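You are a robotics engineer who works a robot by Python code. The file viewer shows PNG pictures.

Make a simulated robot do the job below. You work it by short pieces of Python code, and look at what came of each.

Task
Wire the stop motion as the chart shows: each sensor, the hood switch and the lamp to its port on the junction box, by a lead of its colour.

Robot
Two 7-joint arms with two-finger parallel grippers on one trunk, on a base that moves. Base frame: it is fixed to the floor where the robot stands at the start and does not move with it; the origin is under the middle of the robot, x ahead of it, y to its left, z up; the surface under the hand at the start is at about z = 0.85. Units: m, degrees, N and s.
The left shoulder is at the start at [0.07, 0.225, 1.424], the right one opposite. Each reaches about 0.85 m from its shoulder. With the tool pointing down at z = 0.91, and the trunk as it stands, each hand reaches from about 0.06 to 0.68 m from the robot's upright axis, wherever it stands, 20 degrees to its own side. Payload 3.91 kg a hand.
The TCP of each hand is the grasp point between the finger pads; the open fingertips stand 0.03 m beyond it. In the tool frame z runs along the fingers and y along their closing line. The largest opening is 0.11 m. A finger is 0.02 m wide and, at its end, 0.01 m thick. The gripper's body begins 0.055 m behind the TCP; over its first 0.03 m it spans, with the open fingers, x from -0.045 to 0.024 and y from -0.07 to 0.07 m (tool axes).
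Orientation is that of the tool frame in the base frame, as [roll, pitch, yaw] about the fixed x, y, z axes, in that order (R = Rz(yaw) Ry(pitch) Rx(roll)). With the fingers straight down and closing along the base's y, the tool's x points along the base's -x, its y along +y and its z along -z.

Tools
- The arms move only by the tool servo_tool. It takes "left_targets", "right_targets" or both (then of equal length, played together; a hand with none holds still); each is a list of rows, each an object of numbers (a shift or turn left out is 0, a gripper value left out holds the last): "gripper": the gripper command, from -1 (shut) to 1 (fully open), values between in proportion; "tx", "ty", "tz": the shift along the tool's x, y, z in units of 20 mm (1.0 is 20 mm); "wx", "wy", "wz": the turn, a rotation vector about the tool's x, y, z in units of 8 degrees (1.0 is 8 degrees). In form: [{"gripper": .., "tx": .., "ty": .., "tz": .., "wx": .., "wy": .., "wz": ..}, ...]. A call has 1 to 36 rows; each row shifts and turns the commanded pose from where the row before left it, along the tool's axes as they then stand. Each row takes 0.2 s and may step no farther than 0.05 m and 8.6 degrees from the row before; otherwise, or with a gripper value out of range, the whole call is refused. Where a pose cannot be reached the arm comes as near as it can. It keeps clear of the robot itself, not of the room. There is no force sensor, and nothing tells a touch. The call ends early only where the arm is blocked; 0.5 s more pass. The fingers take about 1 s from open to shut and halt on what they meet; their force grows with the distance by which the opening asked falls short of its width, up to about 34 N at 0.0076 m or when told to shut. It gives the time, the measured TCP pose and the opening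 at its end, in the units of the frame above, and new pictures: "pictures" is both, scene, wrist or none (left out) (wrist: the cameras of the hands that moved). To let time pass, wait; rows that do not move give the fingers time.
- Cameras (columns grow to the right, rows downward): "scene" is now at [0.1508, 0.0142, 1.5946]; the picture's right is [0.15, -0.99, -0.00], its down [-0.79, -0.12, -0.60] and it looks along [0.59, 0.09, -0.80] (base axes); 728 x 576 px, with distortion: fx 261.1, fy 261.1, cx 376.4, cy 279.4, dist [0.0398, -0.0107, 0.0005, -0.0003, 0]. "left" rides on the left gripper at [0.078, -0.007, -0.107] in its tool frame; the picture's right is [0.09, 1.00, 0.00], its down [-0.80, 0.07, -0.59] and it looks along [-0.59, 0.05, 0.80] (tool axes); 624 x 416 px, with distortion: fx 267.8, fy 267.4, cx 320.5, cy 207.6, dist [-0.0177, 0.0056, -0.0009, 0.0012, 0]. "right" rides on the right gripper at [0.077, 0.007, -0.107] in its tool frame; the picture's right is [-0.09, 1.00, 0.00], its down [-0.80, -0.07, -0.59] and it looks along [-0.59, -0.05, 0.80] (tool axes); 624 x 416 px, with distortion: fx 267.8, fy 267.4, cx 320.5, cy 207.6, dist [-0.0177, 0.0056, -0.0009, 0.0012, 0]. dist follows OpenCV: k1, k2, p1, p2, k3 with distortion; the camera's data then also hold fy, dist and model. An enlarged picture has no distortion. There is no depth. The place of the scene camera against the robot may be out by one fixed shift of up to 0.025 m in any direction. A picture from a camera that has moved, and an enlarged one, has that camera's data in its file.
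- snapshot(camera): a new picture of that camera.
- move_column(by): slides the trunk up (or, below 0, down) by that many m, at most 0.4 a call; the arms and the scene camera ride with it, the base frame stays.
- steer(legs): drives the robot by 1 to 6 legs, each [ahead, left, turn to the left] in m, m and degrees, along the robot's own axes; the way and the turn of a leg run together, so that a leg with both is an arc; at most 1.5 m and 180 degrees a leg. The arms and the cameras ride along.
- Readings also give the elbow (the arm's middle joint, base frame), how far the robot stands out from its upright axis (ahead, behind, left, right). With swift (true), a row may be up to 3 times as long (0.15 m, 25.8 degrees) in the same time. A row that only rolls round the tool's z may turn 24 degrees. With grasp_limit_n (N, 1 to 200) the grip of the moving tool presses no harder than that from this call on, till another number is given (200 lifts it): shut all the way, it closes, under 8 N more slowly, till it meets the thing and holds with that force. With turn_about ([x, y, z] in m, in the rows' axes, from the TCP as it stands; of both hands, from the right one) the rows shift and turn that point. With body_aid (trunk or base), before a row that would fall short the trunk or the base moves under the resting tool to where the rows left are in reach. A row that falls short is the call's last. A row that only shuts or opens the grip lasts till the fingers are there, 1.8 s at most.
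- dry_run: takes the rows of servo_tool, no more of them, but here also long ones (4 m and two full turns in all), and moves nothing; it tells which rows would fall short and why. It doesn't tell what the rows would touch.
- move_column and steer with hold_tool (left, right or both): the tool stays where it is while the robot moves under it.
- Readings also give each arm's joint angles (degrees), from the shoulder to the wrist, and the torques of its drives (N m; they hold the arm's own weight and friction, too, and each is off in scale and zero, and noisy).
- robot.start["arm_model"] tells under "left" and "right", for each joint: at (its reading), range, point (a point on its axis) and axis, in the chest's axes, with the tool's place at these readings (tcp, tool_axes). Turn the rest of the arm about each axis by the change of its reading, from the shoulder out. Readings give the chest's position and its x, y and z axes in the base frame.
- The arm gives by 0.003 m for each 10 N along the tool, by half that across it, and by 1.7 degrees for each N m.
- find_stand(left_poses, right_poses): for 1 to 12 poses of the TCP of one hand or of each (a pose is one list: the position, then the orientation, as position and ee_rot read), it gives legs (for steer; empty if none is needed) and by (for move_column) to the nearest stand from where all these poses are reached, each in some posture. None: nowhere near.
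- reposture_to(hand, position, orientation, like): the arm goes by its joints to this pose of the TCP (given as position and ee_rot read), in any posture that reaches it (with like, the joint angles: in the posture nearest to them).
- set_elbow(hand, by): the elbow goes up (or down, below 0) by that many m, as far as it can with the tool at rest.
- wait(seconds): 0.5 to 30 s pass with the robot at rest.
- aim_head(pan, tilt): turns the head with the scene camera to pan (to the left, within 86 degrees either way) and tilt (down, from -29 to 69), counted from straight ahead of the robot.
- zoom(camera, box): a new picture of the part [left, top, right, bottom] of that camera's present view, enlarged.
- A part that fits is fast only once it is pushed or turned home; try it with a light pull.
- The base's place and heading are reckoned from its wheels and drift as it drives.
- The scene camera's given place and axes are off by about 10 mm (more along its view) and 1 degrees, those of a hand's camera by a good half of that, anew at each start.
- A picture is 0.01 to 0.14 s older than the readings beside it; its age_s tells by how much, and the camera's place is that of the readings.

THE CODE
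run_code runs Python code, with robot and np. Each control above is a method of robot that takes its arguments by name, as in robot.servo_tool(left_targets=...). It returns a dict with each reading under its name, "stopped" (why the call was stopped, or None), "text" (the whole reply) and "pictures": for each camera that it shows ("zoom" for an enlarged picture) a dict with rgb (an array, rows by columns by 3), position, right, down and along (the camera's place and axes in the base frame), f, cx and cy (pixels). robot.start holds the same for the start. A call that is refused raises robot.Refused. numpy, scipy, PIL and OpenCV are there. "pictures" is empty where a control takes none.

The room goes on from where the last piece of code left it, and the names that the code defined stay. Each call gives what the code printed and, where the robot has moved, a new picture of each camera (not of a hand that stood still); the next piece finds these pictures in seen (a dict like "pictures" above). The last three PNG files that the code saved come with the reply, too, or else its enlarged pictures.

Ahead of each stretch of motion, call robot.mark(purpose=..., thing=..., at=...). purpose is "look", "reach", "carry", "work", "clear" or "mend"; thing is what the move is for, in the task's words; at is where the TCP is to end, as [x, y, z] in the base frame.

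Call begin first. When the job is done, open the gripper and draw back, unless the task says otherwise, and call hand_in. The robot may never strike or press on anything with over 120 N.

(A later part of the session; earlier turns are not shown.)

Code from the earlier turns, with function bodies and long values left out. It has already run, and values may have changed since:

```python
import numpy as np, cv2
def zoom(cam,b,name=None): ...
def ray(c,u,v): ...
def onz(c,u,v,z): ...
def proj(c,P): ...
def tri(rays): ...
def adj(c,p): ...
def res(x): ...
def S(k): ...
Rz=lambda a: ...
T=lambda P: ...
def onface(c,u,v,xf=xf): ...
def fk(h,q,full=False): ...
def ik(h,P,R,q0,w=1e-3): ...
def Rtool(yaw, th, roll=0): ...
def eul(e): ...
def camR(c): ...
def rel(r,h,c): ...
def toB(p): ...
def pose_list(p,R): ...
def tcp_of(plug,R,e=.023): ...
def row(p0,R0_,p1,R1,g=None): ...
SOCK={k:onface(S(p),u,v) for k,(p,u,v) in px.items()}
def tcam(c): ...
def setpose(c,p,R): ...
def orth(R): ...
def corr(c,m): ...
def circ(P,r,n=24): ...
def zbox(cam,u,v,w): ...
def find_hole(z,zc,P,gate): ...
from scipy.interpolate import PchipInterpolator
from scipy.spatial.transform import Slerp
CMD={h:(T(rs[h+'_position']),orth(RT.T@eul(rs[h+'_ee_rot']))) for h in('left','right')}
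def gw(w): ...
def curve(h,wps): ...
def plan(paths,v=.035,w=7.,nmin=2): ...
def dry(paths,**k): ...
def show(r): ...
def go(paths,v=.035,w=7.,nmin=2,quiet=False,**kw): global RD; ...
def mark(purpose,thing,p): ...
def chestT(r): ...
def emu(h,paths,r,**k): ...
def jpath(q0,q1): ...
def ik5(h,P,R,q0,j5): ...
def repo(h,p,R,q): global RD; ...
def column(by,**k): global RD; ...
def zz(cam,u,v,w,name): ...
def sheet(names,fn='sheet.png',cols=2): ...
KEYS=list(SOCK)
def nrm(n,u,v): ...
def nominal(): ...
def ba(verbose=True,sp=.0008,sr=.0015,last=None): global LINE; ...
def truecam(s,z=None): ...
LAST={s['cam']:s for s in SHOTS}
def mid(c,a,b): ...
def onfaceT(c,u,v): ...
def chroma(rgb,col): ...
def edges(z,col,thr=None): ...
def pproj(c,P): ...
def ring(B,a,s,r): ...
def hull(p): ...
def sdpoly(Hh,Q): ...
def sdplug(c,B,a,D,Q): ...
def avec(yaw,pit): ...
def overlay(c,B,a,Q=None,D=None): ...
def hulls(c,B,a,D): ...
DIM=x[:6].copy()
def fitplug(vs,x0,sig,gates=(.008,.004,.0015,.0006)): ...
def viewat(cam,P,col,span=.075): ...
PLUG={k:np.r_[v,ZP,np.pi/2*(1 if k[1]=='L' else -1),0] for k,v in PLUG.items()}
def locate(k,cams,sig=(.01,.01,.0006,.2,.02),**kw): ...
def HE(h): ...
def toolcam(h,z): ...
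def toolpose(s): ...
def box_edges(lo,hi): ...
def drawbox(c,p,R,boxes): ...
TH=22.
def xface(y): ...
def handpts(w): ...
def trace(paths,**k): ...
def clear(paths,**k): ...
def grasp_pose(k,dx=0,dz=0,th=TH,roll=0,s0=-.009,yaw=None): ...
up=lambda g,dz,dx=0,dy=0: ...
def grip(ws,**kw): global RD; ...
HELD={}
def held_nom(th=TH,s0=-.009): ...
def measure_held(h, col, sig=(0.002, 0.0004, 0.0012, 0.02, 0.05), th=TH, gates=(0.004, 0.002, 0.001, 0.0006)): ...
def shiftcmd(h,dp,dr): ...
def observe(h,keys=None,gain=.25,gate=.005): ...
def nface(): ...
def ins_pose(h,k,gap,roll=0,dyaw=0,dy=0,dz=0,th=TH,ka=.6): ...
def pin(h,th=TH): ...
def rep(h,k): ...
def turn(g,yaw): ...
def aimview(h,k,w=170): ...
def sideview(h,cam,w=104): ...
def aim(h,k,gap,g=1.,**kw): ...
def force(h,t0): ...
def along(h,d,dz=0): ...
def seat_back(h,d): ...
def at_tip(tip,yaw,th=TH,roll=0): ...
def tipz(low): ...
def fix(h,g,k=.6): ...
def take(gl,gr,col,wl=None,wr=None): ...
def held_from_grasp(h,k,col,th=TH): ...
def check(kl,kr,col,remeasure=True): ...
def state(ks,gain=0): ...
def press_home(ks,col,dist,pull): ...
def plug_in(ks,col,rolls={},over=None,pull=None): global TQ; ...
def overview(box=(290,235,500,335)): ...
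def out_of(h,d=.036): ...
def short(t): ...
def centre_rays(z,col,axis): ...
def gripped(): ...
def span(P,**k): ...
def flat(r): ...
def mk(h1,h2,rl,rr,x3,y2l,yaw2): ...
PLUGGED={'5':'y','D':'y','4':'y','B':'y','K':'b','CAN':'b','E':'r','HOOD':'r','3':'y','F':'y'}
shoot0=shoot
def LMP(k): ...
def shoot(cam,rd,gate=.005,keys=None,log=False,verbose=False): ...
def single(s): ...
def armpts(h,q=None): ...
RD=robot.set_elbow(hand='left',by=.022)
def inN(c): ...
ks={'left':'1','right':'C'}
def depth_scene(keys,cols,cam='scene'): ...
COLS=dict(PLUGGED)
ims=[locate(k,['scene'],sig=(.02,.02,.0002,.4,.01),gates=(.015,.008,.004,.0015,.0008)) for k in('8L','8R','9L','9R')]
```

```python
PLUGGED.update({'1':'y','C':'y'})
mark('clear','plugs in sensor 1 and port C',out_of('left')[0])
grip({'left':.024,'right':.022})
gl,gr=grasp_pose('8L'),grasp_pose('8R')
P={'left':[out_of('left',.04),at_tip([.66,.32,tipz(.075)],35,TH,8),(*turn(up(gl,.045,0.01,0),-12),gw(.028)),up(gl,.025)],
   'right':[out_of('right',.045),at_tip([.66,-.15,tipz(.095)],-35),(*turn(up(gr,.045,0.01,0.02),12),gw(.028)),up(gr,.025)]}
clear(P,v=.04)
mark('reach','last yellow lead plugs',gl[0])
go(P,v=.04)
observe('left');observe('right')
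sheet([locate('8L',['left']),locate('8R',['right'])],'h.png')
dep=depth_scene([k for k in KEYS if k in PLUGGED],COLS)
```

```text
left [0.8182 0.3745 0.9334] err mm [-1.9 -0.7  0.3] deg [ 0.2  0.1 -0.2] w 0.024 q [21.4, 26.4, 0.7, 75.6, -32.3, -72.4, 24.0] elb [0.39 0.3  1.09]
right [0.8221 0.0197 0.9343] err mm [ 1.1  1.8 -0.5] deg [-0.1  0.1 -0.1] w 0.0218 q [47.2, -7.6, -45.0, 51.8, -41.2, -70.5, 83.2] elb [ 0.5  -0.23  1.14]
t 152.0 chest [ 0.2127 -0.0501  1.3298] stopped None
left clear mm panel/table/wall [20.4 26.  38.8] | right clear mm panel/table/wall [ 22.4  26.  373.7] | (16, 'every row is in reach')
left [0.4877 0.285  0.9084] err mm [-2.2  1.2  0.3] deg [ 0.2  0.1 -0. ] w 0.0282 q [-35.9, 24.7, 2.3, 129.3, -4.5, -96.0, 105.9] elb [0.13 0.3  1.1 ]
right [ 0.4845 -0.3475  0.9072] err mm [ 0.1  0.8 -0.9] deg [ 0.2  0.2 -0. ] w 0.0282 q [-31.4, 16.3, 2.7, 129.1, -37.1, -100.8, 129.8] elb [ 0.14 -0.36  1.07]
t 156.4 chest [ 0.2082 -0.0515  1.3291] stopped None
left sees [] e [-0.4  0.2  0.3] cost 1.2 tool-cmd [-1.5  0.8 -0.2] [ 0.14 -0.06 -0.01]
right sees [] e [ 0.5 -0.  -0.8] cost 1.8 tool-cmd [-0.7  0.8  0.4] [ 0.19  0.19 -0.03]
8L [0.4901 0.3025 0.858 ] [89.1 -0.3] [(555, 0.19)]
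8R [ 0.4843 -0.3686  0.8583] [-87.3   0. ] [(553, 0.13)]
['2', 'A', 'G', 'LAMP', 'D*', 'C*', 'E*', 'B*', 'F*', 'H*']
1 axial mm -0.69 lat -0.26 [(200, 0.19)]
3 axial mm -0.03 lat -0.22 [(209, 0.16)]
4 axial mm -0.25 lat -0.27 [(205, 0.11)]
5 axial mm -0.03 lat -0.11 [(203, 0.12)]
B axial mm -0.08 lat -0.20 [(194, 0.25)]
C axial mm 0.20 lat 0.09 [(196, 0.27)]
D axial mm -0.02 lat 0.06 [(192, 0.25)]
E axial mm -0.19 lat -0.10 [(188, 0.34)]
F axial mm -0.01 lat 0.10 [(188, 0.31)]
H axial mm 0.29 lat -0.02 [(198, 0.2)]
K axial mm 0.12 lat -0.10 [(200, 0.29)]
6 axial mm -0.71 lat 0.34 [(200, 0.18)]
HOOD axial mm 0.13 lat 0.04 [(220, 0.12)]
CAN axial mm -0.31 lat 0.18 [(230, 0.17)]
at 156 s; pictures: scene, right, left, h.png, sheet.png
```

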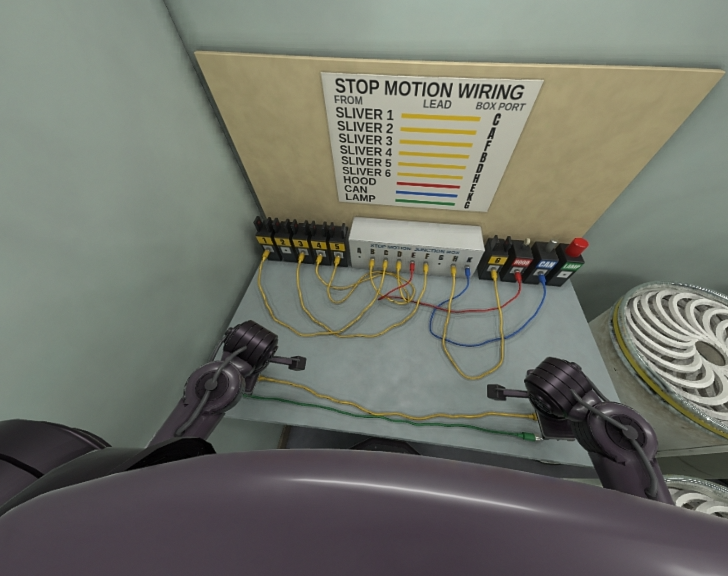

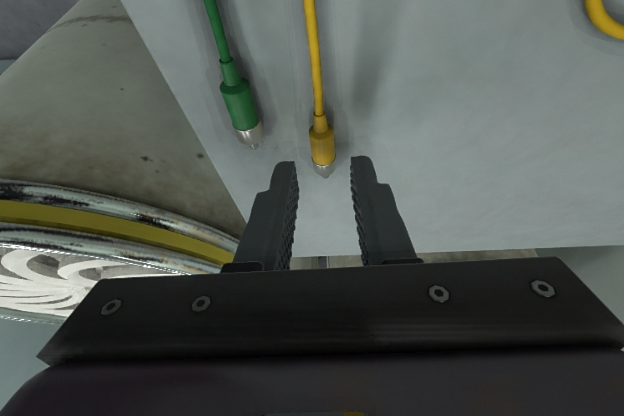

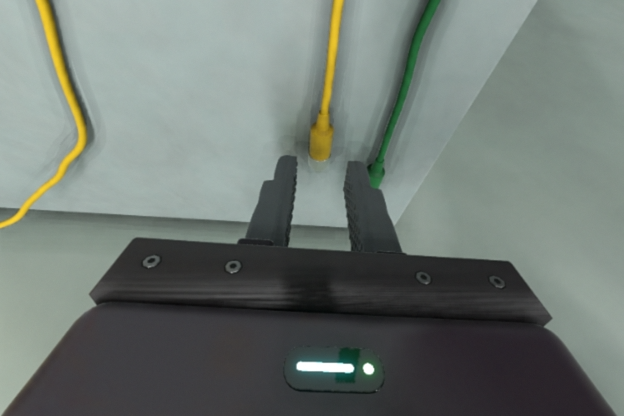

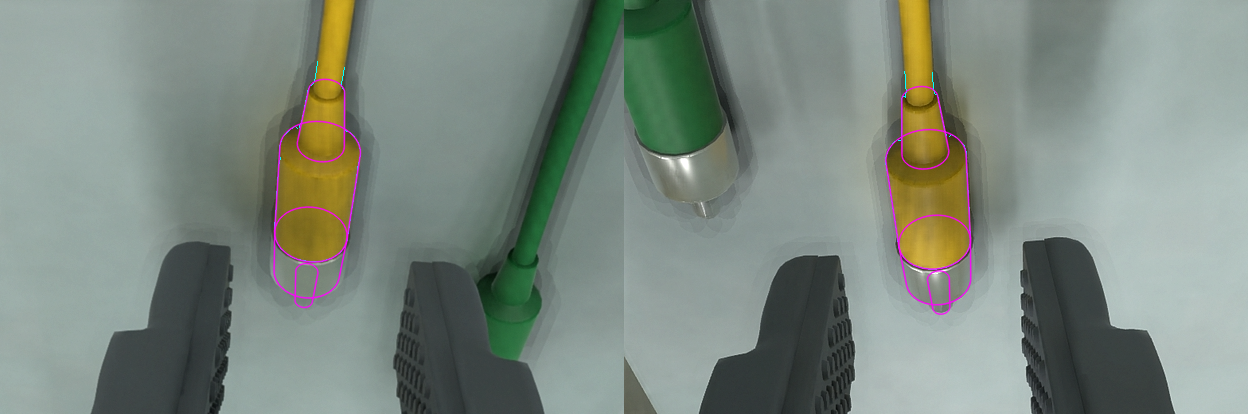

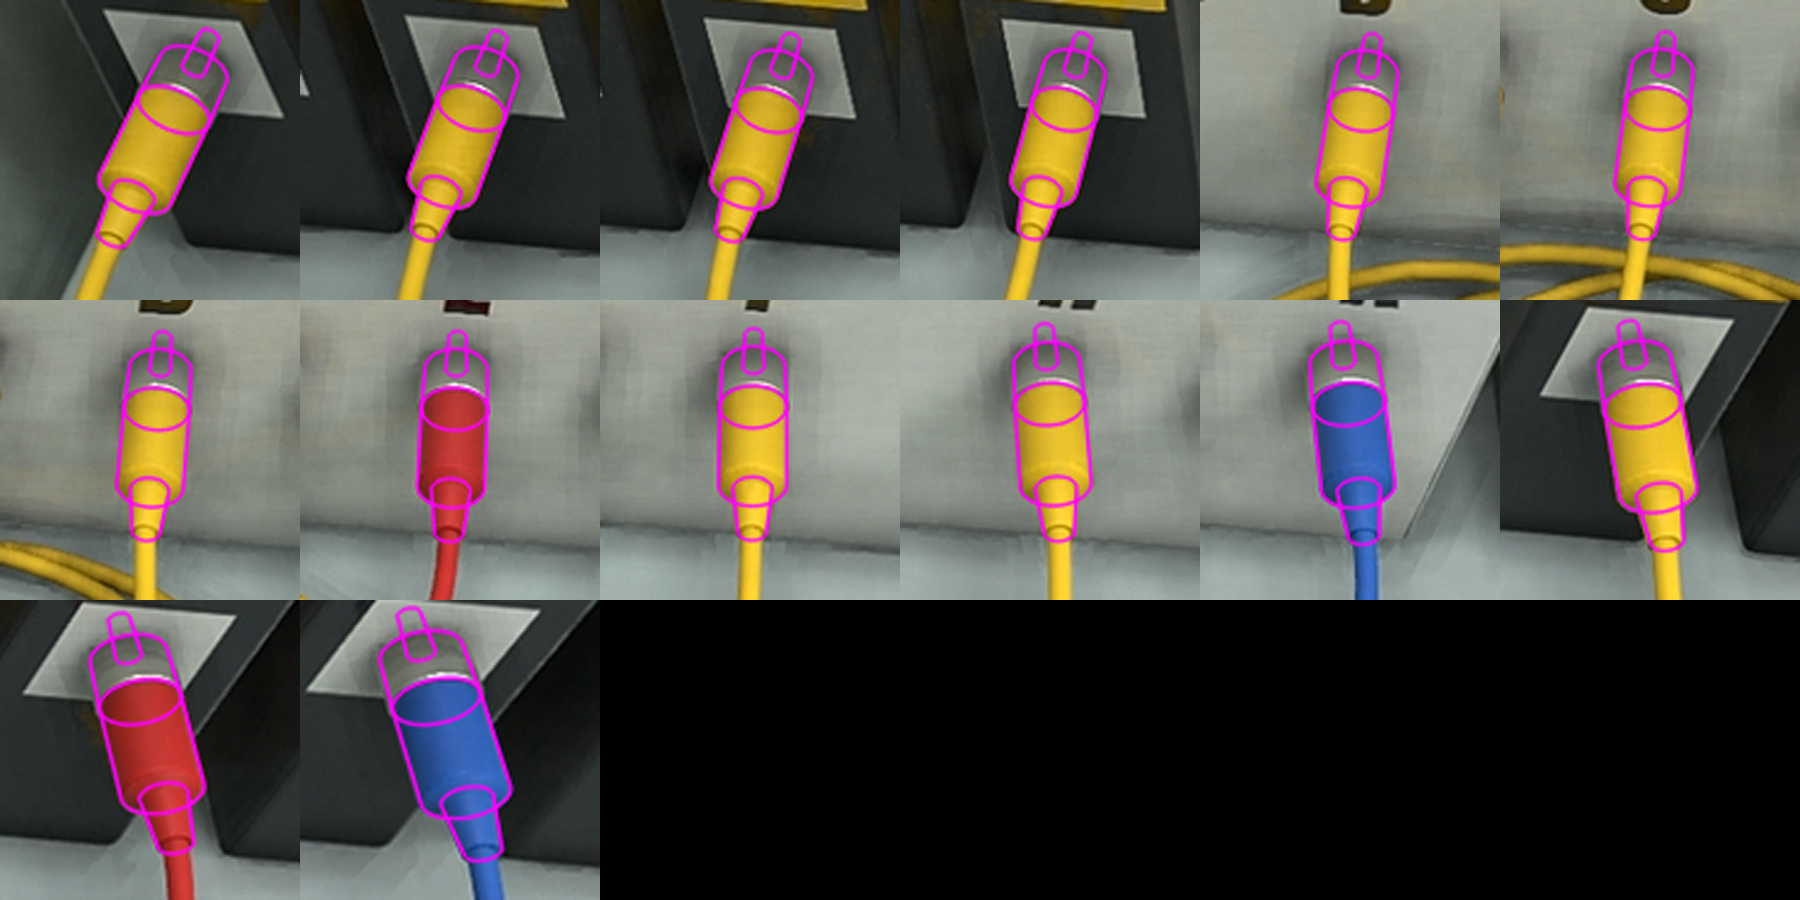

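```python
EASE=[]
def plan(paths,v=.035,w=7.,nmin=2):
    cs={h:curve(h,p) for h,p in paths.items()}
    seg=np.max([np.maximum(np.linalg.norm(np.diff(c[0],axis=0),axis=1)/v,np.degrees((c[1][:-1].inv()*c[1][1:]).magnitude())/w) for c in cs.values()],0)
    s=np.r_[0,np.cumsum(np.maximum(seg,.3))];n=max(nmin,int(np.ceil(s[-1]+len(EASE)-sum(EASE)))+1)
    while True:
        wt=np.ones(n)
        if n>=4: wt[0]=.55;wt[-1]=.4;wt[-2]=.8
        if len(EASE) and n>len(EASE)+2: wt[:len(EASE)]=EASE
        u=np.minimum(np.cumsum(wt)/wt.sum()*s[-1],s[-1]);out={};end={};ok=True
        for h,(ps,Rs_,gs) in cs.items():
            P=PchipInterpolator(s,ps)(u);Rm=Slerp(s,Rs_)(u).as_matrix();G=np.interp(u,s,gs)
            p,R=CMD[h];rows=[]
            for a,b,g in zip(P,Rm,G):
                rows.append(row(p,R,a,b,g));p,R=a,b;x=rows[-1]
                if np.linalg.norm([x['tx'],x['ty'],x['tz']])>2.45 or np.linalg.norm([x['wx'],x['wy'],x['wz']])>1.06: ok=False
            out[h+'_targets']=rows;end[h]=(p,R,G[-1])
        if ok: return out,end
        n+=1
mark('reach','last yellow lead plugs',grasp_pose('8L')[0])
take(grasp_pose('8L',dz=-.0006),grasp_pose('8R',dz=-.0004),'y')
sheet([held_from_grasp('left','8L','y'),held_from_grasp('right','8R','y')],'h.png')
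EASE=[.15,.25,.35,.45,.6,.75,.9]
RL,RR=5,14
P={'left':[turn(up(CMD['left'],.032,.018,-.008),-5),at_tip([.61,.29,tipz(.08)],48,TH,2),at_tip([.725,.318,tipz(.095)],10,TH,RL),ins_pose('left','2',.05,dz=.022,roll=RL),ins_pose('left','2',.028,roll=RL),ins_pose('left','2',.009,roll=RL)],
   'right':[turn(up(CMD['right'],.032,.018,.014),5),at_tip([.61,-.17,tipz(.085)],-45,TH,4),at_tip([.725,.05,tipz(.10)],-8,TH,RR),ins_pose('right','A',.05,dz=.028,roll=RR),ins_pose('right','A',.028,dz=.002,roll=RR),ins_pose('right','A',.009,roll=RR)]}
clear(P,v=.03);span(P,v=.03)
print(short(dry({'left':P['left']+[ins_pose('left','2',-.02,roll=RL)],'right':P['right']+[ins_pose('right','A',-.02,roll=RR)]},v=.03)[1]))
for x_ in emu('left',P,RD,v=.03)[::4]: print(x_[0],armpts('left',x_[0]).round(3).tolist())
```

```text
left clear mm panel/table/wall [306.5   0.5 145.7] | right clear mm panel/table/wall [315.7   0.4 654. ] | (3, 'every row is in reach')
left [0.4892 0.2825 0.8824] err mm [-1.1  0.6 -0.1] deg [ 0.1 -0.   0.1] w 0.0132 q [-34.9, 26.8, -1.0, 125.1, -3.9, -93.0, 109.1] elb [0.14 0.31 1.1 ]
right [ 0.4827 -0.3472  0.8823] err mm [-0.9  1.5 -0.2] deg [-0.3  0.1 -0. ] w 0.0128 q [-30.9, 21.6, -1.0, 125.0, -36.7, -96.9, 135.4] elb [ 0.15 -0.39  1.08]
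t 158.5 chest [ 0.2081 -0.0516  1.3291] stopped None
left sees [] e [-0.3  0.4  0.3] cost 0.8 tool-cmd [-0.4 -0.  -0.6] [ 0.12 -0.02  0.08]
left prior [0.27 0.   1.08] -0.1
left held: d vs nominal [ 0.39 -0.27  1.24] [-0.2  0.1] [(695, 0.61)]
right sees [] e [-0.4  0.2 -0.2] cost 0.7 tool-cmd [-0.4  1.2  0.2] [-0.29  0.17  0.03]
right prior [0.78 0.   0.29] -0.3
right held: d vs nominal [ 0.94 -0.29  0.35] [-0.4 -0.2] [(522, 0.81)]
left clear mm panel/table/wall [29.1  4.5 70.8] | right clear mm panel/table/wall [ 29.6   4.5 313. ] | (25, 'every row is in reach')
span 0.653 [0.651, 0.646, 0.64, 0.633, 0.624, 0.61]
ok
[-34.  26.  -1. 125.  -4. -94. 108.] [[0.142, 0.305, 1.094], [0.418, 0.236, 1.066], [0.488, 0.211, 1.061]]
[-30.  24.   0. 128.  -7. -98. 101.] [[0.157, 0.296, 1.082], [0.435, 0.23, 1.09], [0.504, 0.203, 1.094]]
[-22.  19.   5. 128. -14. -98.  80.] [[0.189, 0.273, 1.059], [0.467, 0.239, 1.117], [0.535, 0.212, 1.131]]
[-13.  11.  11. 122. -21. -95.  57.] [[0.229, 0.235, 1.039], [0.502, 0.255, 1.12], [0.571, 0.233, 1.139]]
[ -2.   4.  19. 115. -30. -92.  35.] [[0.285, 0.201, 1.03], [0.541, 0.279, 1.13], [0.609, 0.261, 1.154]]
[ 11.   3.  25. 100. -38. -89.  18.] [[0.351, 0.197, 1.039], [0.597, 0.315, 1.124], [0.666, 0.297, 1.147]]
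[ 20.  12.  17.  79. -33. -77.  15.] [[0.394, 0.241, 1.061], [0.661, 0.334, 1.1], [0.734, 0.316, 1.109]]
at 159 s; pictures: scene, right, left, h.png
```

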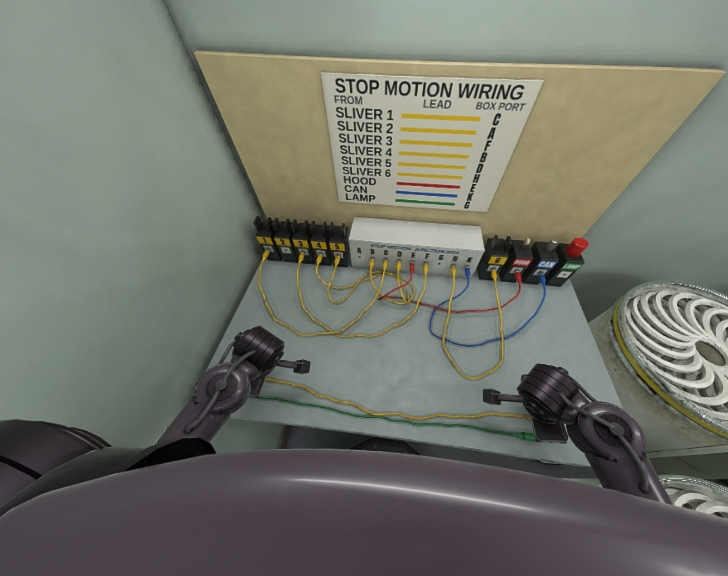

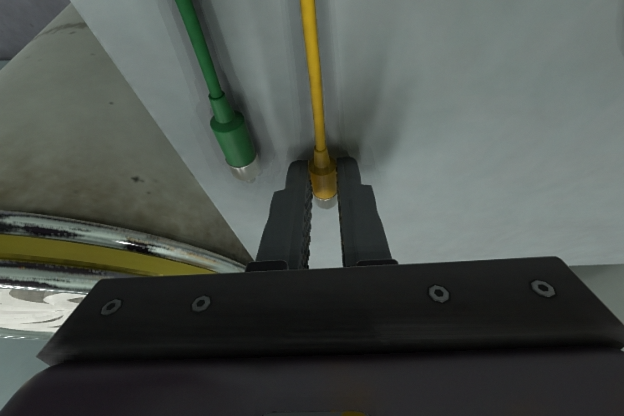

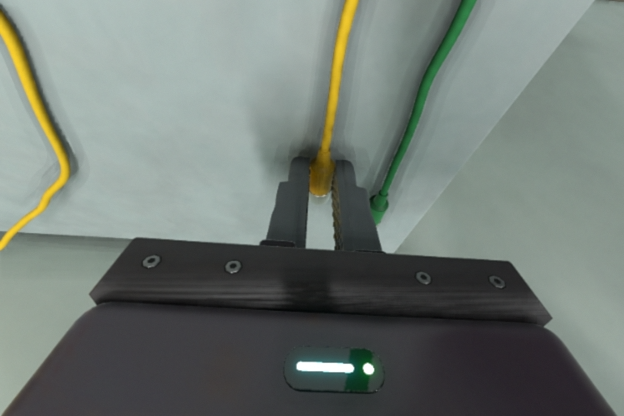

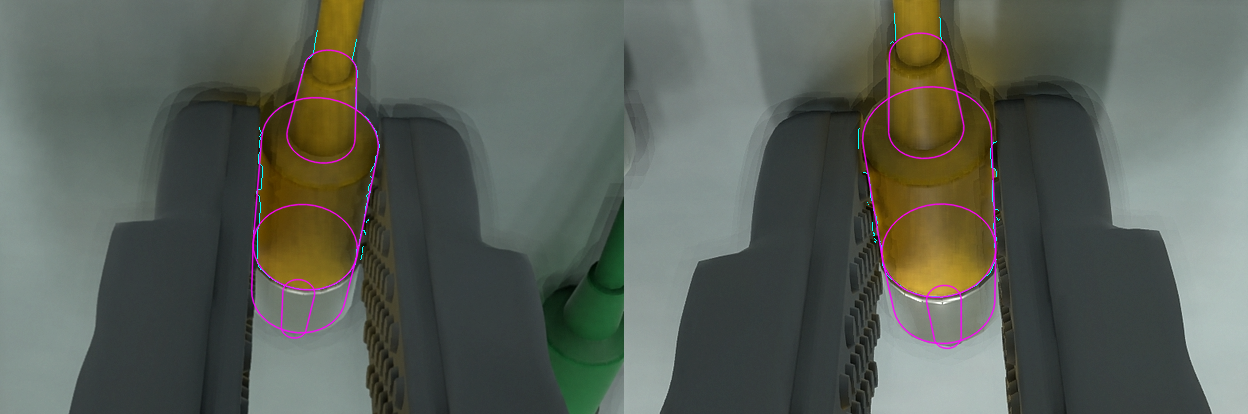

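```python
P={'left':[turn(up(CMD['left'],.03,.03,-.008),-8),at_tip([.61,.275,tipz(.075)],55,TH,2),at_tip([.715,.30,tipz(.095)],25,TH,RL),at_tip([.755,.322,tipz(.095)],5,TH,RL),ins_pose('left','2',.048,dz=.02,roll=RL),ins_pose('left','2',.028,roll=RL),ins_pose('left','2',.009,roll=RL)],
   'right':[turn(up(CMD['right'],.03,.03,.012),8),at_tip([.61,-.265,tipz(.08)],-55,TH,2),at_tip([.715,-.11,tipz(.10)],-28,TH,8),at_tip([.755,.06,tipz(.10)],-6,TH,RR),ins_pose('right','A',.048,dz=.028,roll=RR),ins_pose('right','A',.028,dz=.002,roll=RR),ins_pose('right','A',.009,roll=RR)]}
clear(P,v=.032);span(P,v=.032)
t=short(dry({'left':P['left']+[ins_pose('left','2',-.02,roll=RL)],'right':P['right']+[ins_pose('right','A',-.02,roll=RR)]},v=.032)[1]);print(t)
if gripped() and t=='ok':
    mark('carry','yellow lead to sliver sensor 2 and port A',P['left'][-1][0])
    go(P,v=.032);EASE=[]
    check('2','A','y')
```

```text
left clear mm panel/table/wall [29.1  4.  70.8] | right clear mm panel/table/wall [ 29.6   4.  313. ] | (24, 'every row is in reach')
span 0.653 [0.651, 0.648, 0.642, 0.636, 0.626, 0.611]
ok
left [0.8048 0.3266 0.9357] err mm [-0.4  1.1  1.3] deg [0.  0.1 0.5] w 0.0132 q [19.1, 11.3, 17.6, 81.5, -35.4, -78.3, 16.8] elb [0.39 0.24 1.06]
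right [0.8062 0.0925 0.934 ] err mm [ 0.3  1.1 -0.7] deg [ 0.1 -0.3  0. ] w 0.0128 q [45.5, -10.7, -46.5, 51.8, -37.1, -59.2, 87.0] elb [ 0.5  -0.21  1.13]
t 164.4 chest [ 0.2131 -0.0502  1.3276] stopped None
left sees ['2'] e [-0.6 -0.3  0.9] cost 3.4 tool-cmd [1.1 0.3 0.1] [0.04 0.08 0.3 ]
left held: d vs nominal [-0.17 -0.24  1.45] [0.2 0.4] [(644, 0.71)]
left 2 pin tip rel. hole mm [-8.5  0.6  0.4] axis yaw/pitch [0.6 0.3]
right sees ['B*'] e [ 1.  -0.5  0.1] cost 2.8 tool-cmd [-0.4 -0.1  0.7] [ 0.11 -0.3  -0.1 ]
right held: d vs nominal [ 0.07 -0.13  0.77] [-0.3  0.2] [(731, 0.79)]
right A pin tip rel. hole mm [-10.2  -0.1   1.5] axis yaw/pitch [-0.3  0.6]
at 164 s; pictures: scene, right, left, sheet.png
```

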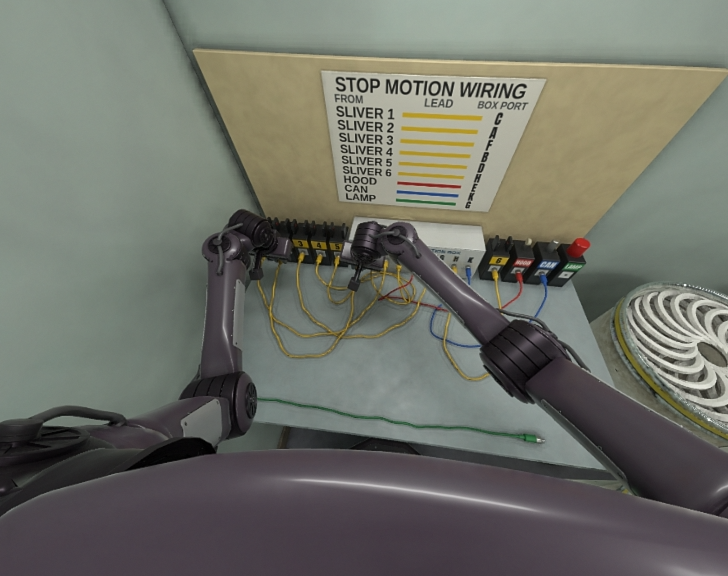

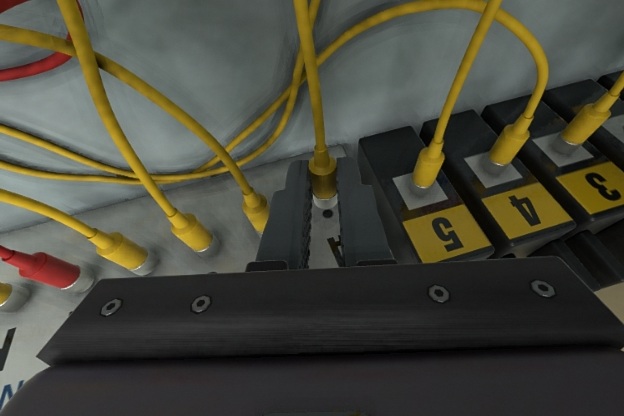

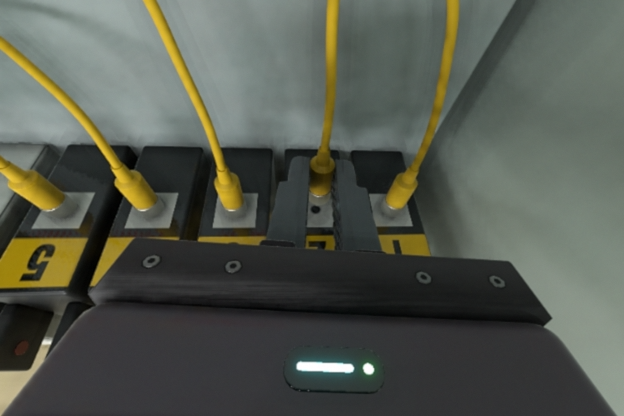

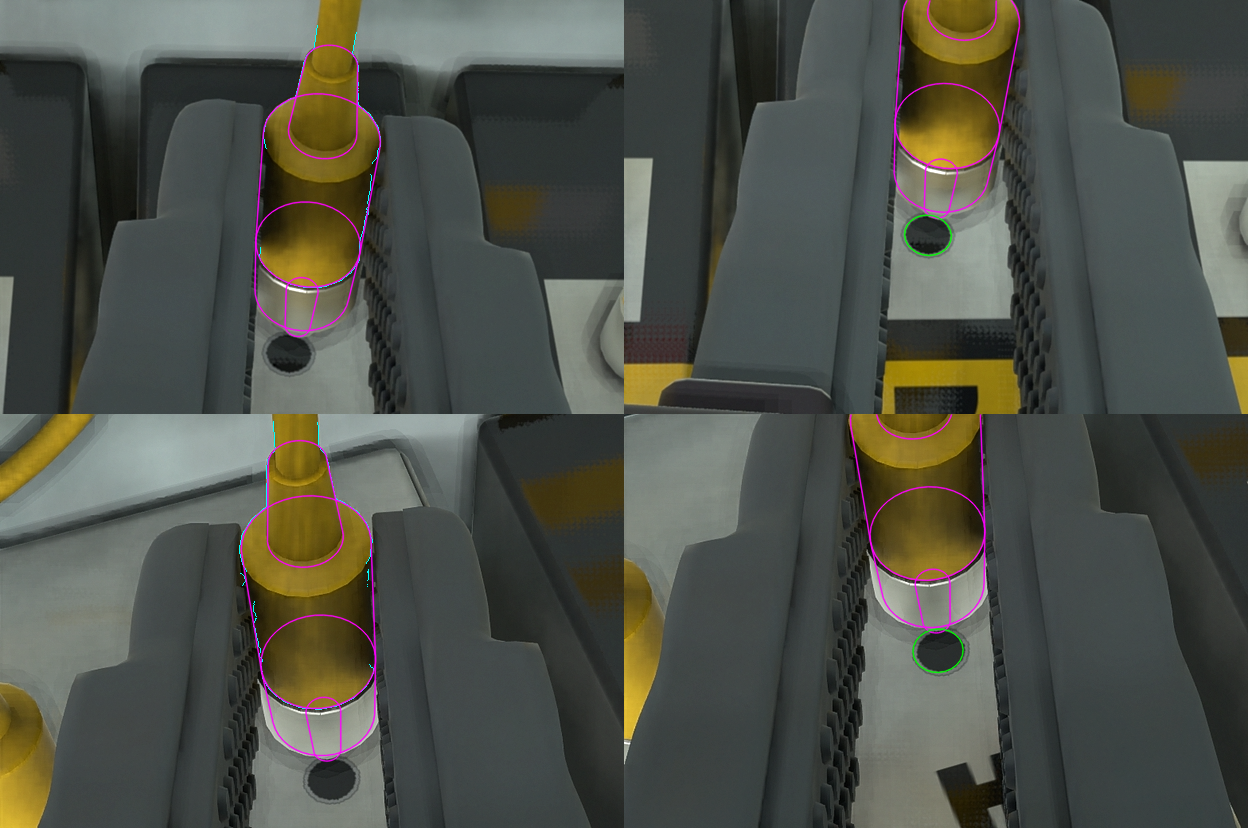

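```python
observe('scene')
def seat3d(k,cams,show_=None):
    B=LMP(k+'*');vs=[viewat(c,B-nface()*.012,COLS[k],.05) for c in cams]
    vs2=[(c,np.repeat(Q,3,0) if cm=='scene' else Q) for (c,Q),cm in zip(vs,cams)]
    x,sel,q=fitplug(vs2,np.r_[B,LINE[3],0],np.array([.003,.002,.002,.04,.04]),(.003,.0015,.0007))
    print(k,'B off mm',((x[:3]-B)*1e3).round(2),'yaw/pitch',np.degrees([x[3]-LINE[3],x[4]]).round(1),q)
    return np.clip(vs[0][0]['rgb']*1.3,0,255).astype(np.uint8)
sheet([seat3d('1',['left']),seat3d('3',['left','scene']),seat3d('4',['left','scene']),seat3d('5',['left','scene'])])
_=seat3d('3',['left']),seat3d('4',['left']),seat3d('5',['right']),seat3d('C',['right']),seat3d('4',['right'])
```

```text
1 B off mm [-3.32 -1.09  1.2 ] yaw/pitch [-0.2  1.5] [(880, 0.21)]
3 B off mm [-0.03 -0.05  0.24] yaw/pitch [0.6 2.1] [(661, 0.67), (642, 0.29)]
4 B off mm [-0.16  0.04  0.22] yaw/pitch [0.9 2.4] [(784, 0.52), (615, 0.31)]
5 B off mm [-0.45  0.57  0.84] yaw/pitch [1.8 2.4] [(1016, 0.78), (480, 0.4)]
3 B off mm [-2.75  0.6   1.73] yaw/pitch [-0.3  0.2] [(695, 0.25)]
4 B off mm [-3.09  1.74  1.79] yaw/pitch [-0.8  0.5] [(791, 0.22)]
5 B off mm [-2.89 -1.15  1.93] yaw/pitch [ 0.6 -0.2] [(796, 0.25)]
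C B off mm [-2.37  1.3   1.67] yaw/pitch [-0.7 -0.3] [(860, 0.21)]
4 B off mm [-3.47 -2.37  2.07] yaw/pitch [1.6 0.3] [(1030, 0.3)]
at 164 s; pictures: sheet.png
```

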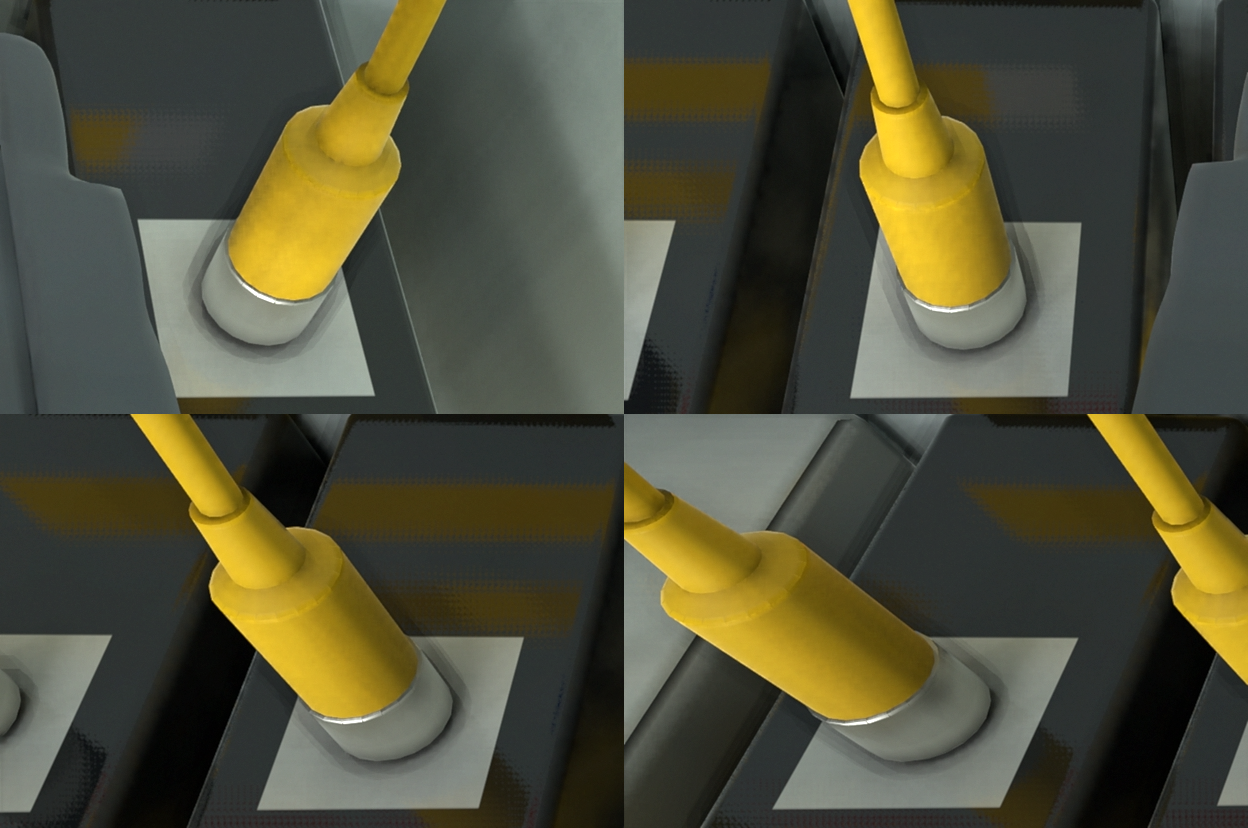

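```python
def shoot(cam,rd,gate=.005,keys=None,log=False,verbose=False):
    s=shoot0(cam,rd,gate,keys=[k for k in SOCK if k not in PLUGGED] or ['none'],log=False,verbose=False)
    single(s);cc=truecam(s);cand=[]
    W=728 if cam=='scene' else 624
    for k,col in PLUGGED.items():
        B=LMP(k+'*');d=B-cc['position']
        if k in('1','6') or d@cc['along']<.6*np.linalg.norm(d) or d[0]<.3*np.linalg.norm(d): continue
        u,v=proj(cc,B)[0]
        if not(30<u<W-30 and 50<v<(440 if cam=='scene' else 245)) or (cam!='scene' and 262<u<385 and v>150): continue
        cand.append((np.linalg.norm(d),k,col,B))
    cand.sort(key=lambda t:t[0])
    for dist,k,col,B in (cand[:5] if cam!='scene' else cand[::2]):
        u,v=proj(cc,B-nface()*.012)[0];z=truecam(s,zbox(cam,u,v,max(W/6,.085*cc['f']/((B-cc['position'])@cc['along']))));Q=edges(z,col)
        x,sel,q=fitplug([(z,Q)],np.r_[B,LINE[3],0],np.array([.0025,.0025,.0025,.02,.02]),(.003,.0012,.0005))
        Hs,_=hulls(z,x[:3],avec(*x[3:]),DIM);per=cv2.arcLength(Hs[0].astype(np.float32),True)
        if q[0][0]>.85*per and q[0][1]<.7 and np.linalg.norm(x[:3]-B)<.0065:
            X=(x[:3]-z['position'])@camR(z);s['obs'][k+'*']=X[:2]/X[2]
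    return s
HELD['left']=np.r_[held_nom()[0]+[.0003,-.0002,.0011],0,.002];HELD['right']=np.r_[held_nom()[0]+[.0006,-.00015,.0004],-.004,0]
observe('left',gain=0);observe('right',gain=0);rep('left','2');rep('right','A')
ok=plug_in({'left':'2','right':'A'},'y',rolls={'left':RL,'right':RR},over=.02)
```

```text
left sees ['2', '3*', '4*', '5*'] e [-0.4 -0.3  0.8] cost 4.1 tool-cmd [ 1.   0.2 -0. ] [0.04 0.06 0.23]
right sees ['C*', '5*', '4*', '3*'] e [ 1.4 -0.7 -0.3] cost 4.9 tool-cmd [ 0.1 -0.4  0. ] [ 0.07 -0.22 -0.12]
left 2 pin tip rel. hole mm [-7.8  0.7 -0.2] axis yaw/pitch [0.4 0. ]
right A pin tip rel. hole mm [-9.2 -0.3  0.6] axis yaw/pitch [-0.2  0.4]
left 3 tool-cmd [-5.  -0.1  0.9] F [15.1  2.5 -3.7] left 2 pin tip rel. hole mm [ 3.8 -0.2  0.4] axis yaw/pitch [-0.  -0.8]
right 5 tool-cmd [-4.7 -0.3  0.5] F [11.4  2.9 -0.4] right A pin tip rel. hole mm [5.  0.1 0. ] axis yaw/pitch [ 0.  -0.6]
left 3 tool-cmd [-10.4  -0.1   1.5] F [25.6  3.4 -5.8] left 2 pin tip rel. hole mm [ 8.2 -0.1  0.1] axis yaw/pitch [ 0.  -1.3]
right 5 tool-cmd [-9.8 -0.3  1.3] F [18.6  3.5  0.9] right A pin tip rel. hole mm [9.6 0.1 0. ] axis yaw/pitch [ 0.1 -1. ]
left held: d vs nominal [ 0.14 -0.25  1.19] [0.1 0.6] [(641, 0.94)]
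right held: d vs nominal [ 0.41 -0.27  0.52] [-0.4  0.4] [(833, 0.84)]
left 2 pin tip rel. hole mm [ 8.  -0.2  0.3] axis yaw/pitch [ 0.  -0.8]
right A pin tip rel. hole mm [ 9.4 -0.2  0.3] axis yaw/pitch [-0.1 -0.6]
NOT HOME
at 167 s; pictures: scene, right, left, sheet.png
```

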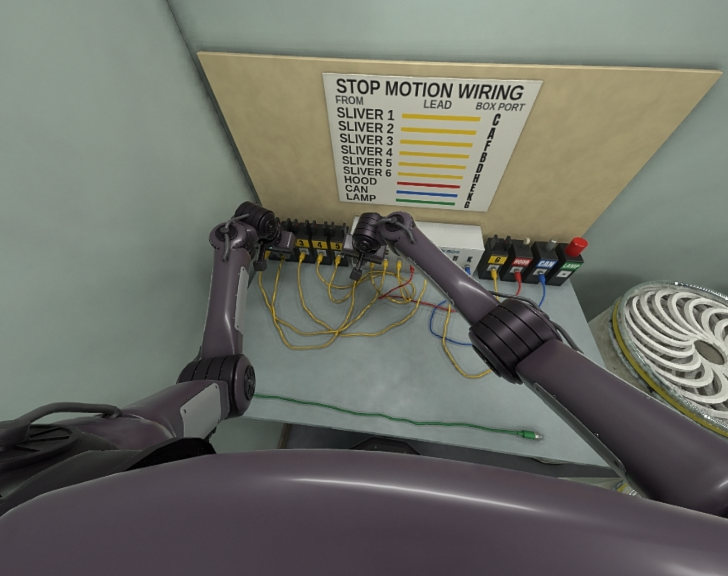

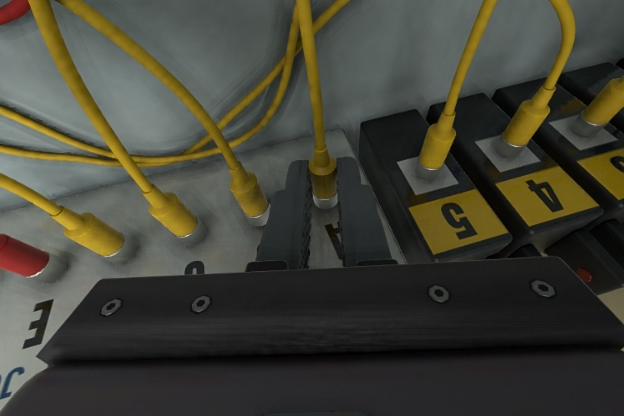

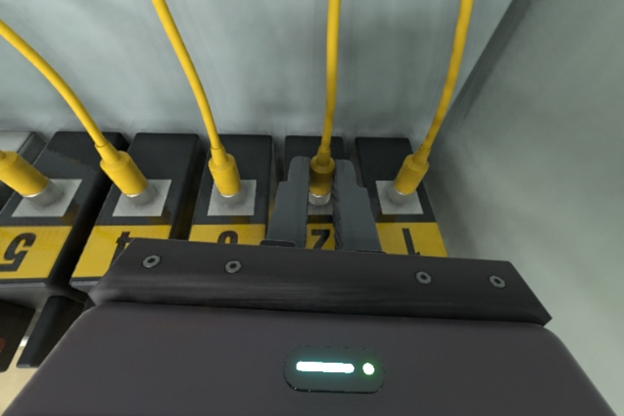

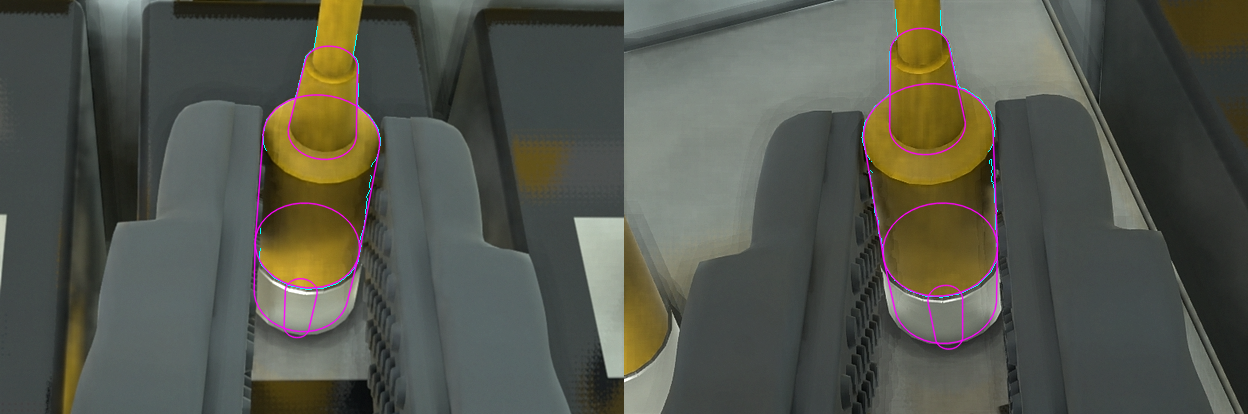

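```python
ks={'left':'2','right':'A'}
go({'left':[along('left',.0028,.0006)],'right':[along('right',.001)]},v=.004,quiet=True)
state(ks)
```

```text
left 3 tool-cmd [-13.   -0.1   1.2] F [32.8  4.7 -5.1] left 2 pin tip rel. hole mm [ 8.  -0.2  0.3] axis yaw/pitch [ 0.1 -1.3]
right 5 tool-cmd [-10.8  -0.3   1.3] F [19.8  3.1  2.1] right A pin tip rel. hole mm [ 9.4 -0.2  0.2] axis yaw/pitch [-0.1 -0.7]
at 168 s; pictures: scene, 1495_zoom.png, 1496_zoom.png, 1497_zoom.png
```

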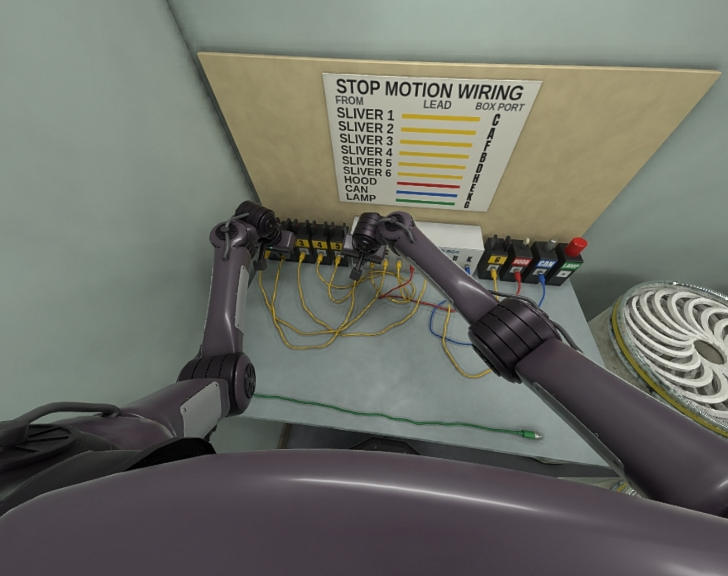

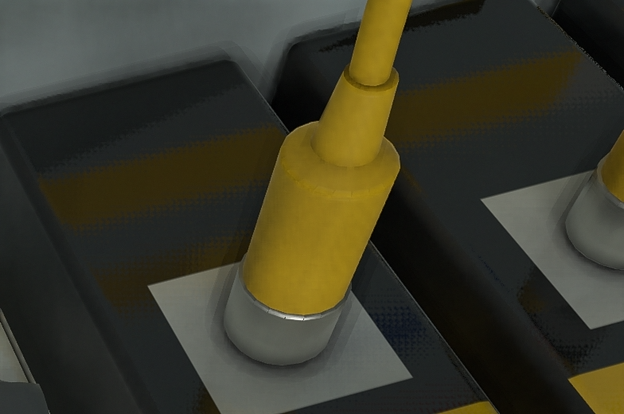

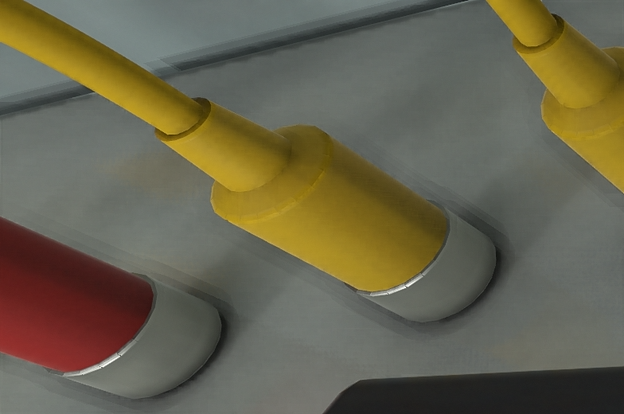

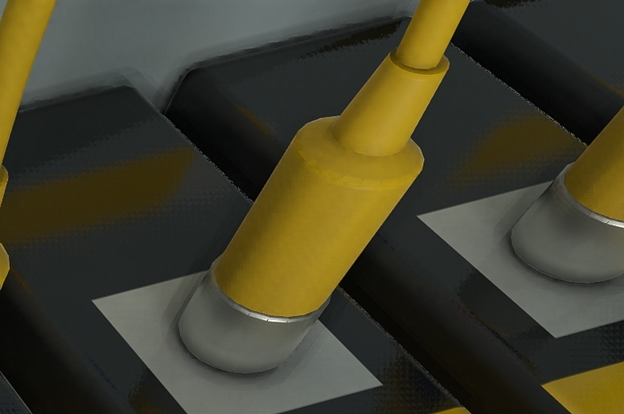

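```python
mark('work','light pull on the plugs in sensor 2 and port A',seat_back('left',.0037)[0])
go({h:[seat_back(h,.0037)] for h in ks},v=.008,quiet=True);d2=state(ks)
if d2['left'][0]>.0075 and d2['right'][0]>.0089:
    PLUGGED.update({'2':'y','A':'y'})
    mark('clear','plugs in sensor 2 and port A',out_of('left')[0])
    grip({'left':.024,'right':.021})
    gl,gr=grasp_pose('9L'),grasp_pose('9R')
    P={'left':[out_of('left',.042),at_tip([.64,.31,tipz(.08)],35,TH,3),(*turn(up(gl,.045,0.015,0),-12),gw(.028)),up(gl,.025)],
       'right':[out_of('right',.045),at_tip([.64,-.11,tipz(.095)],-35,TH,5),(*turn(up(gr,.045,0.015,0.02),12),gw(.028)),up(gr,.025)]}
    clear(P,v=.04);print(short(dry({'left':P['left']+[gl],'right':P['right']+[gr]},v=.04)[1]))
    for h in P: x_=emu(h,P,RD,v=.04)[-1];print(h,x_[0],armpts(h,x_[0]).round(3).tolist())
```

```text
left 3 tool-cmd [ 2.9 -0.   0.3] F [ 0.3 -1.6 -0.5] left 2 pin tip rel. hole mm [ 8.  -0.2  0.5] axis yaw/pitch [0.1 0.4]
right 5 tool-cmd [ 3.3 -0.1  0.6] F [-1.4 -0.1 -0.9] right A pin tip rel. hole mm [ 9.5 -0.2  0.2] axis yaw/pitch [-0.5  0.2]
left [0.818  0.325  0.9348] err mm [-1.6 -0.3  0.1] deg [ 0.3 -0.3  0.1] w 0.0242 q [21.1, 12.1, 16.1, 78.6, -34.5, -77.0, 16.2] elb [0.4  0.24 1.06]
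right [0.8207 0.0935 0.9341] err mm [-1.   1.8  0. ] deg [ 0.1 -0.2 -0.2] w 0.0209 q [48.3, -12.9, -45.1, 45.5, -35.8, -57.3, 84.3] elb [ 0.5  -0.2   1.15]
t 170.0 chest [ 0.2125 -0.05    1.3275] stopped None
left clear mm panel/table/wall [21.6 26.  72.4] | right clear mm panel/table/wall [ 21.4  26.  316.9] | (17, 'every row is in reach')
ok
left [-46.  20.  11. 133.  -3. -90.  99.] [[0.092, 0.282, 1.118], [0.375, 0.259, 1.088], [0.449, 0.247, 1.084]]
right [ -38.   23.   -5.  134.  -31. -101.  139.] [[0.122, -0.39, 1.098], [0.394, -0.302, 1.09], [0.443, -0.246, 1.083]]
at 170 s; pictures: scene, right, left, 1510_zoom.png, 1511_zoom.png, 1512_zoom.png
```

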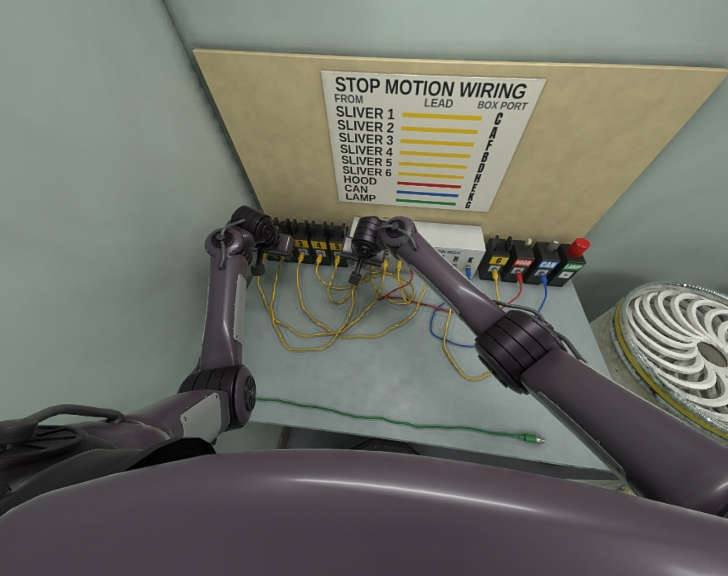

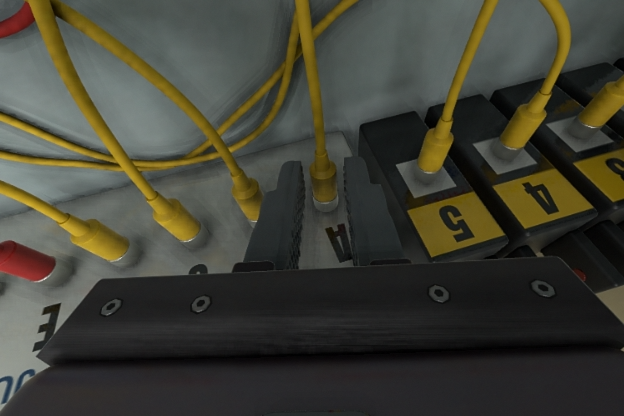

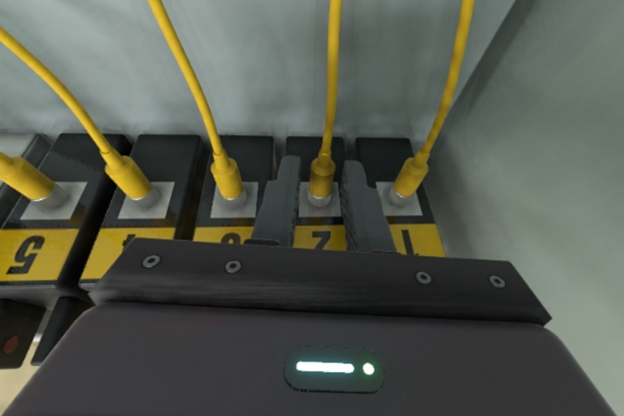

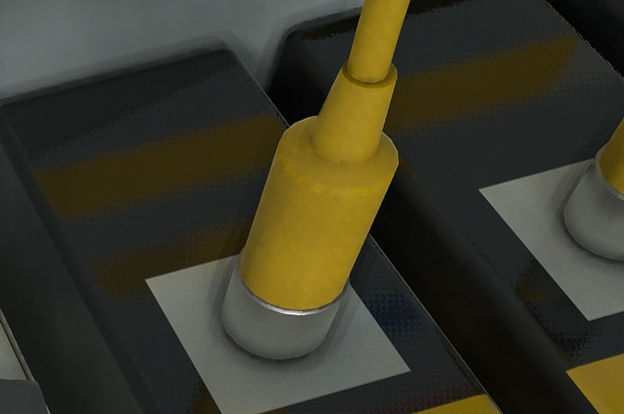

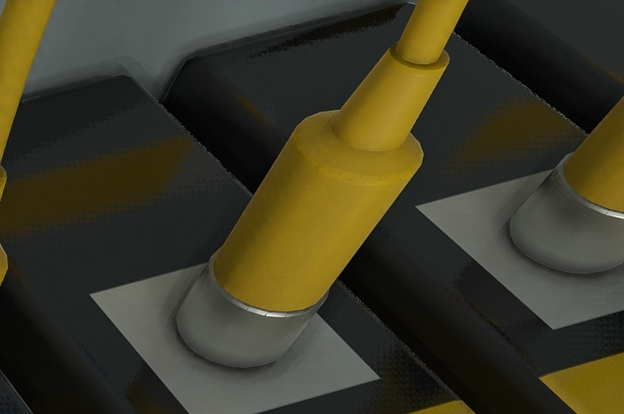

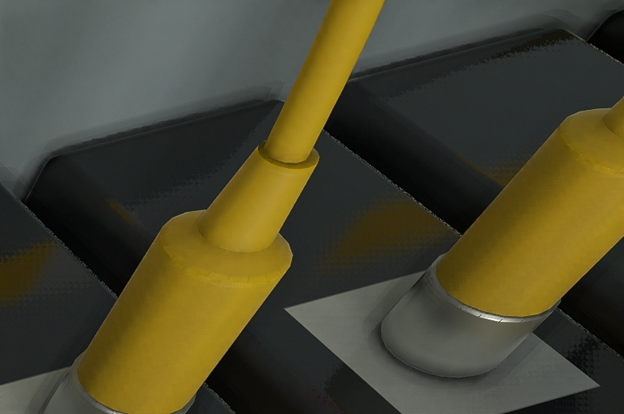

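```python
mark('reach','green lead plugs',gl[0]); go(P,v=.04); observe('left');observe('right'); sheet([locate('9L',['left']),locate('9R',['right'])])
print(PLUG['9L'],PLUG['9R'])
```

```text
left [0.4474 0.3188 0.9082] err mm [-1.6 -0.5  0.1] deg [ 0.1 -0.   0.1] w 0.0282 q [-46.1, 19.1, 12.4, 132.8, -6.1, -89.6, 100.5] elb [0.09 0.28 1.12]
right [ 0.4447 -0.3163  0.9086] err mm [-0.1  2.1  0.5] deg [ 0. -0.  0.] w 0.0279 q [-37.1, 22.0, -4.7, 133.8, -33.7, -102.0, 140.1] elb [ 0.12 -0.39  1.09]
t 174.6 chest [ 0.2084 -0.0527  1.328 ] stopped None
left sees [] e [-0.3 -0.3  0.5] cost 1.0 tool-cmd [-1.   0.1 -0.6] [0.11 0.02 0.07]
right sees [] e [ 0.2  0.7 -0.3] cost 1.4 tool-cmd [-0.4  0.9  1.1] [-0.01  0.03  0.07]
9L [0.4486 0.339  0.8572] [89.6 -0.5] [(379, 0.18)]
9R [ 0.4449 -0.3379  0.8576] [-90.3  -0.3] [(526, 0.16)]
[ 0.4486  0.339   0.8572  1.5641 -0.008 ] [ 0.4449 -0.3379  0.8576 -1.5763 -0.0056]
at 175 s; pictures: scene, right, left, sheet.png
```

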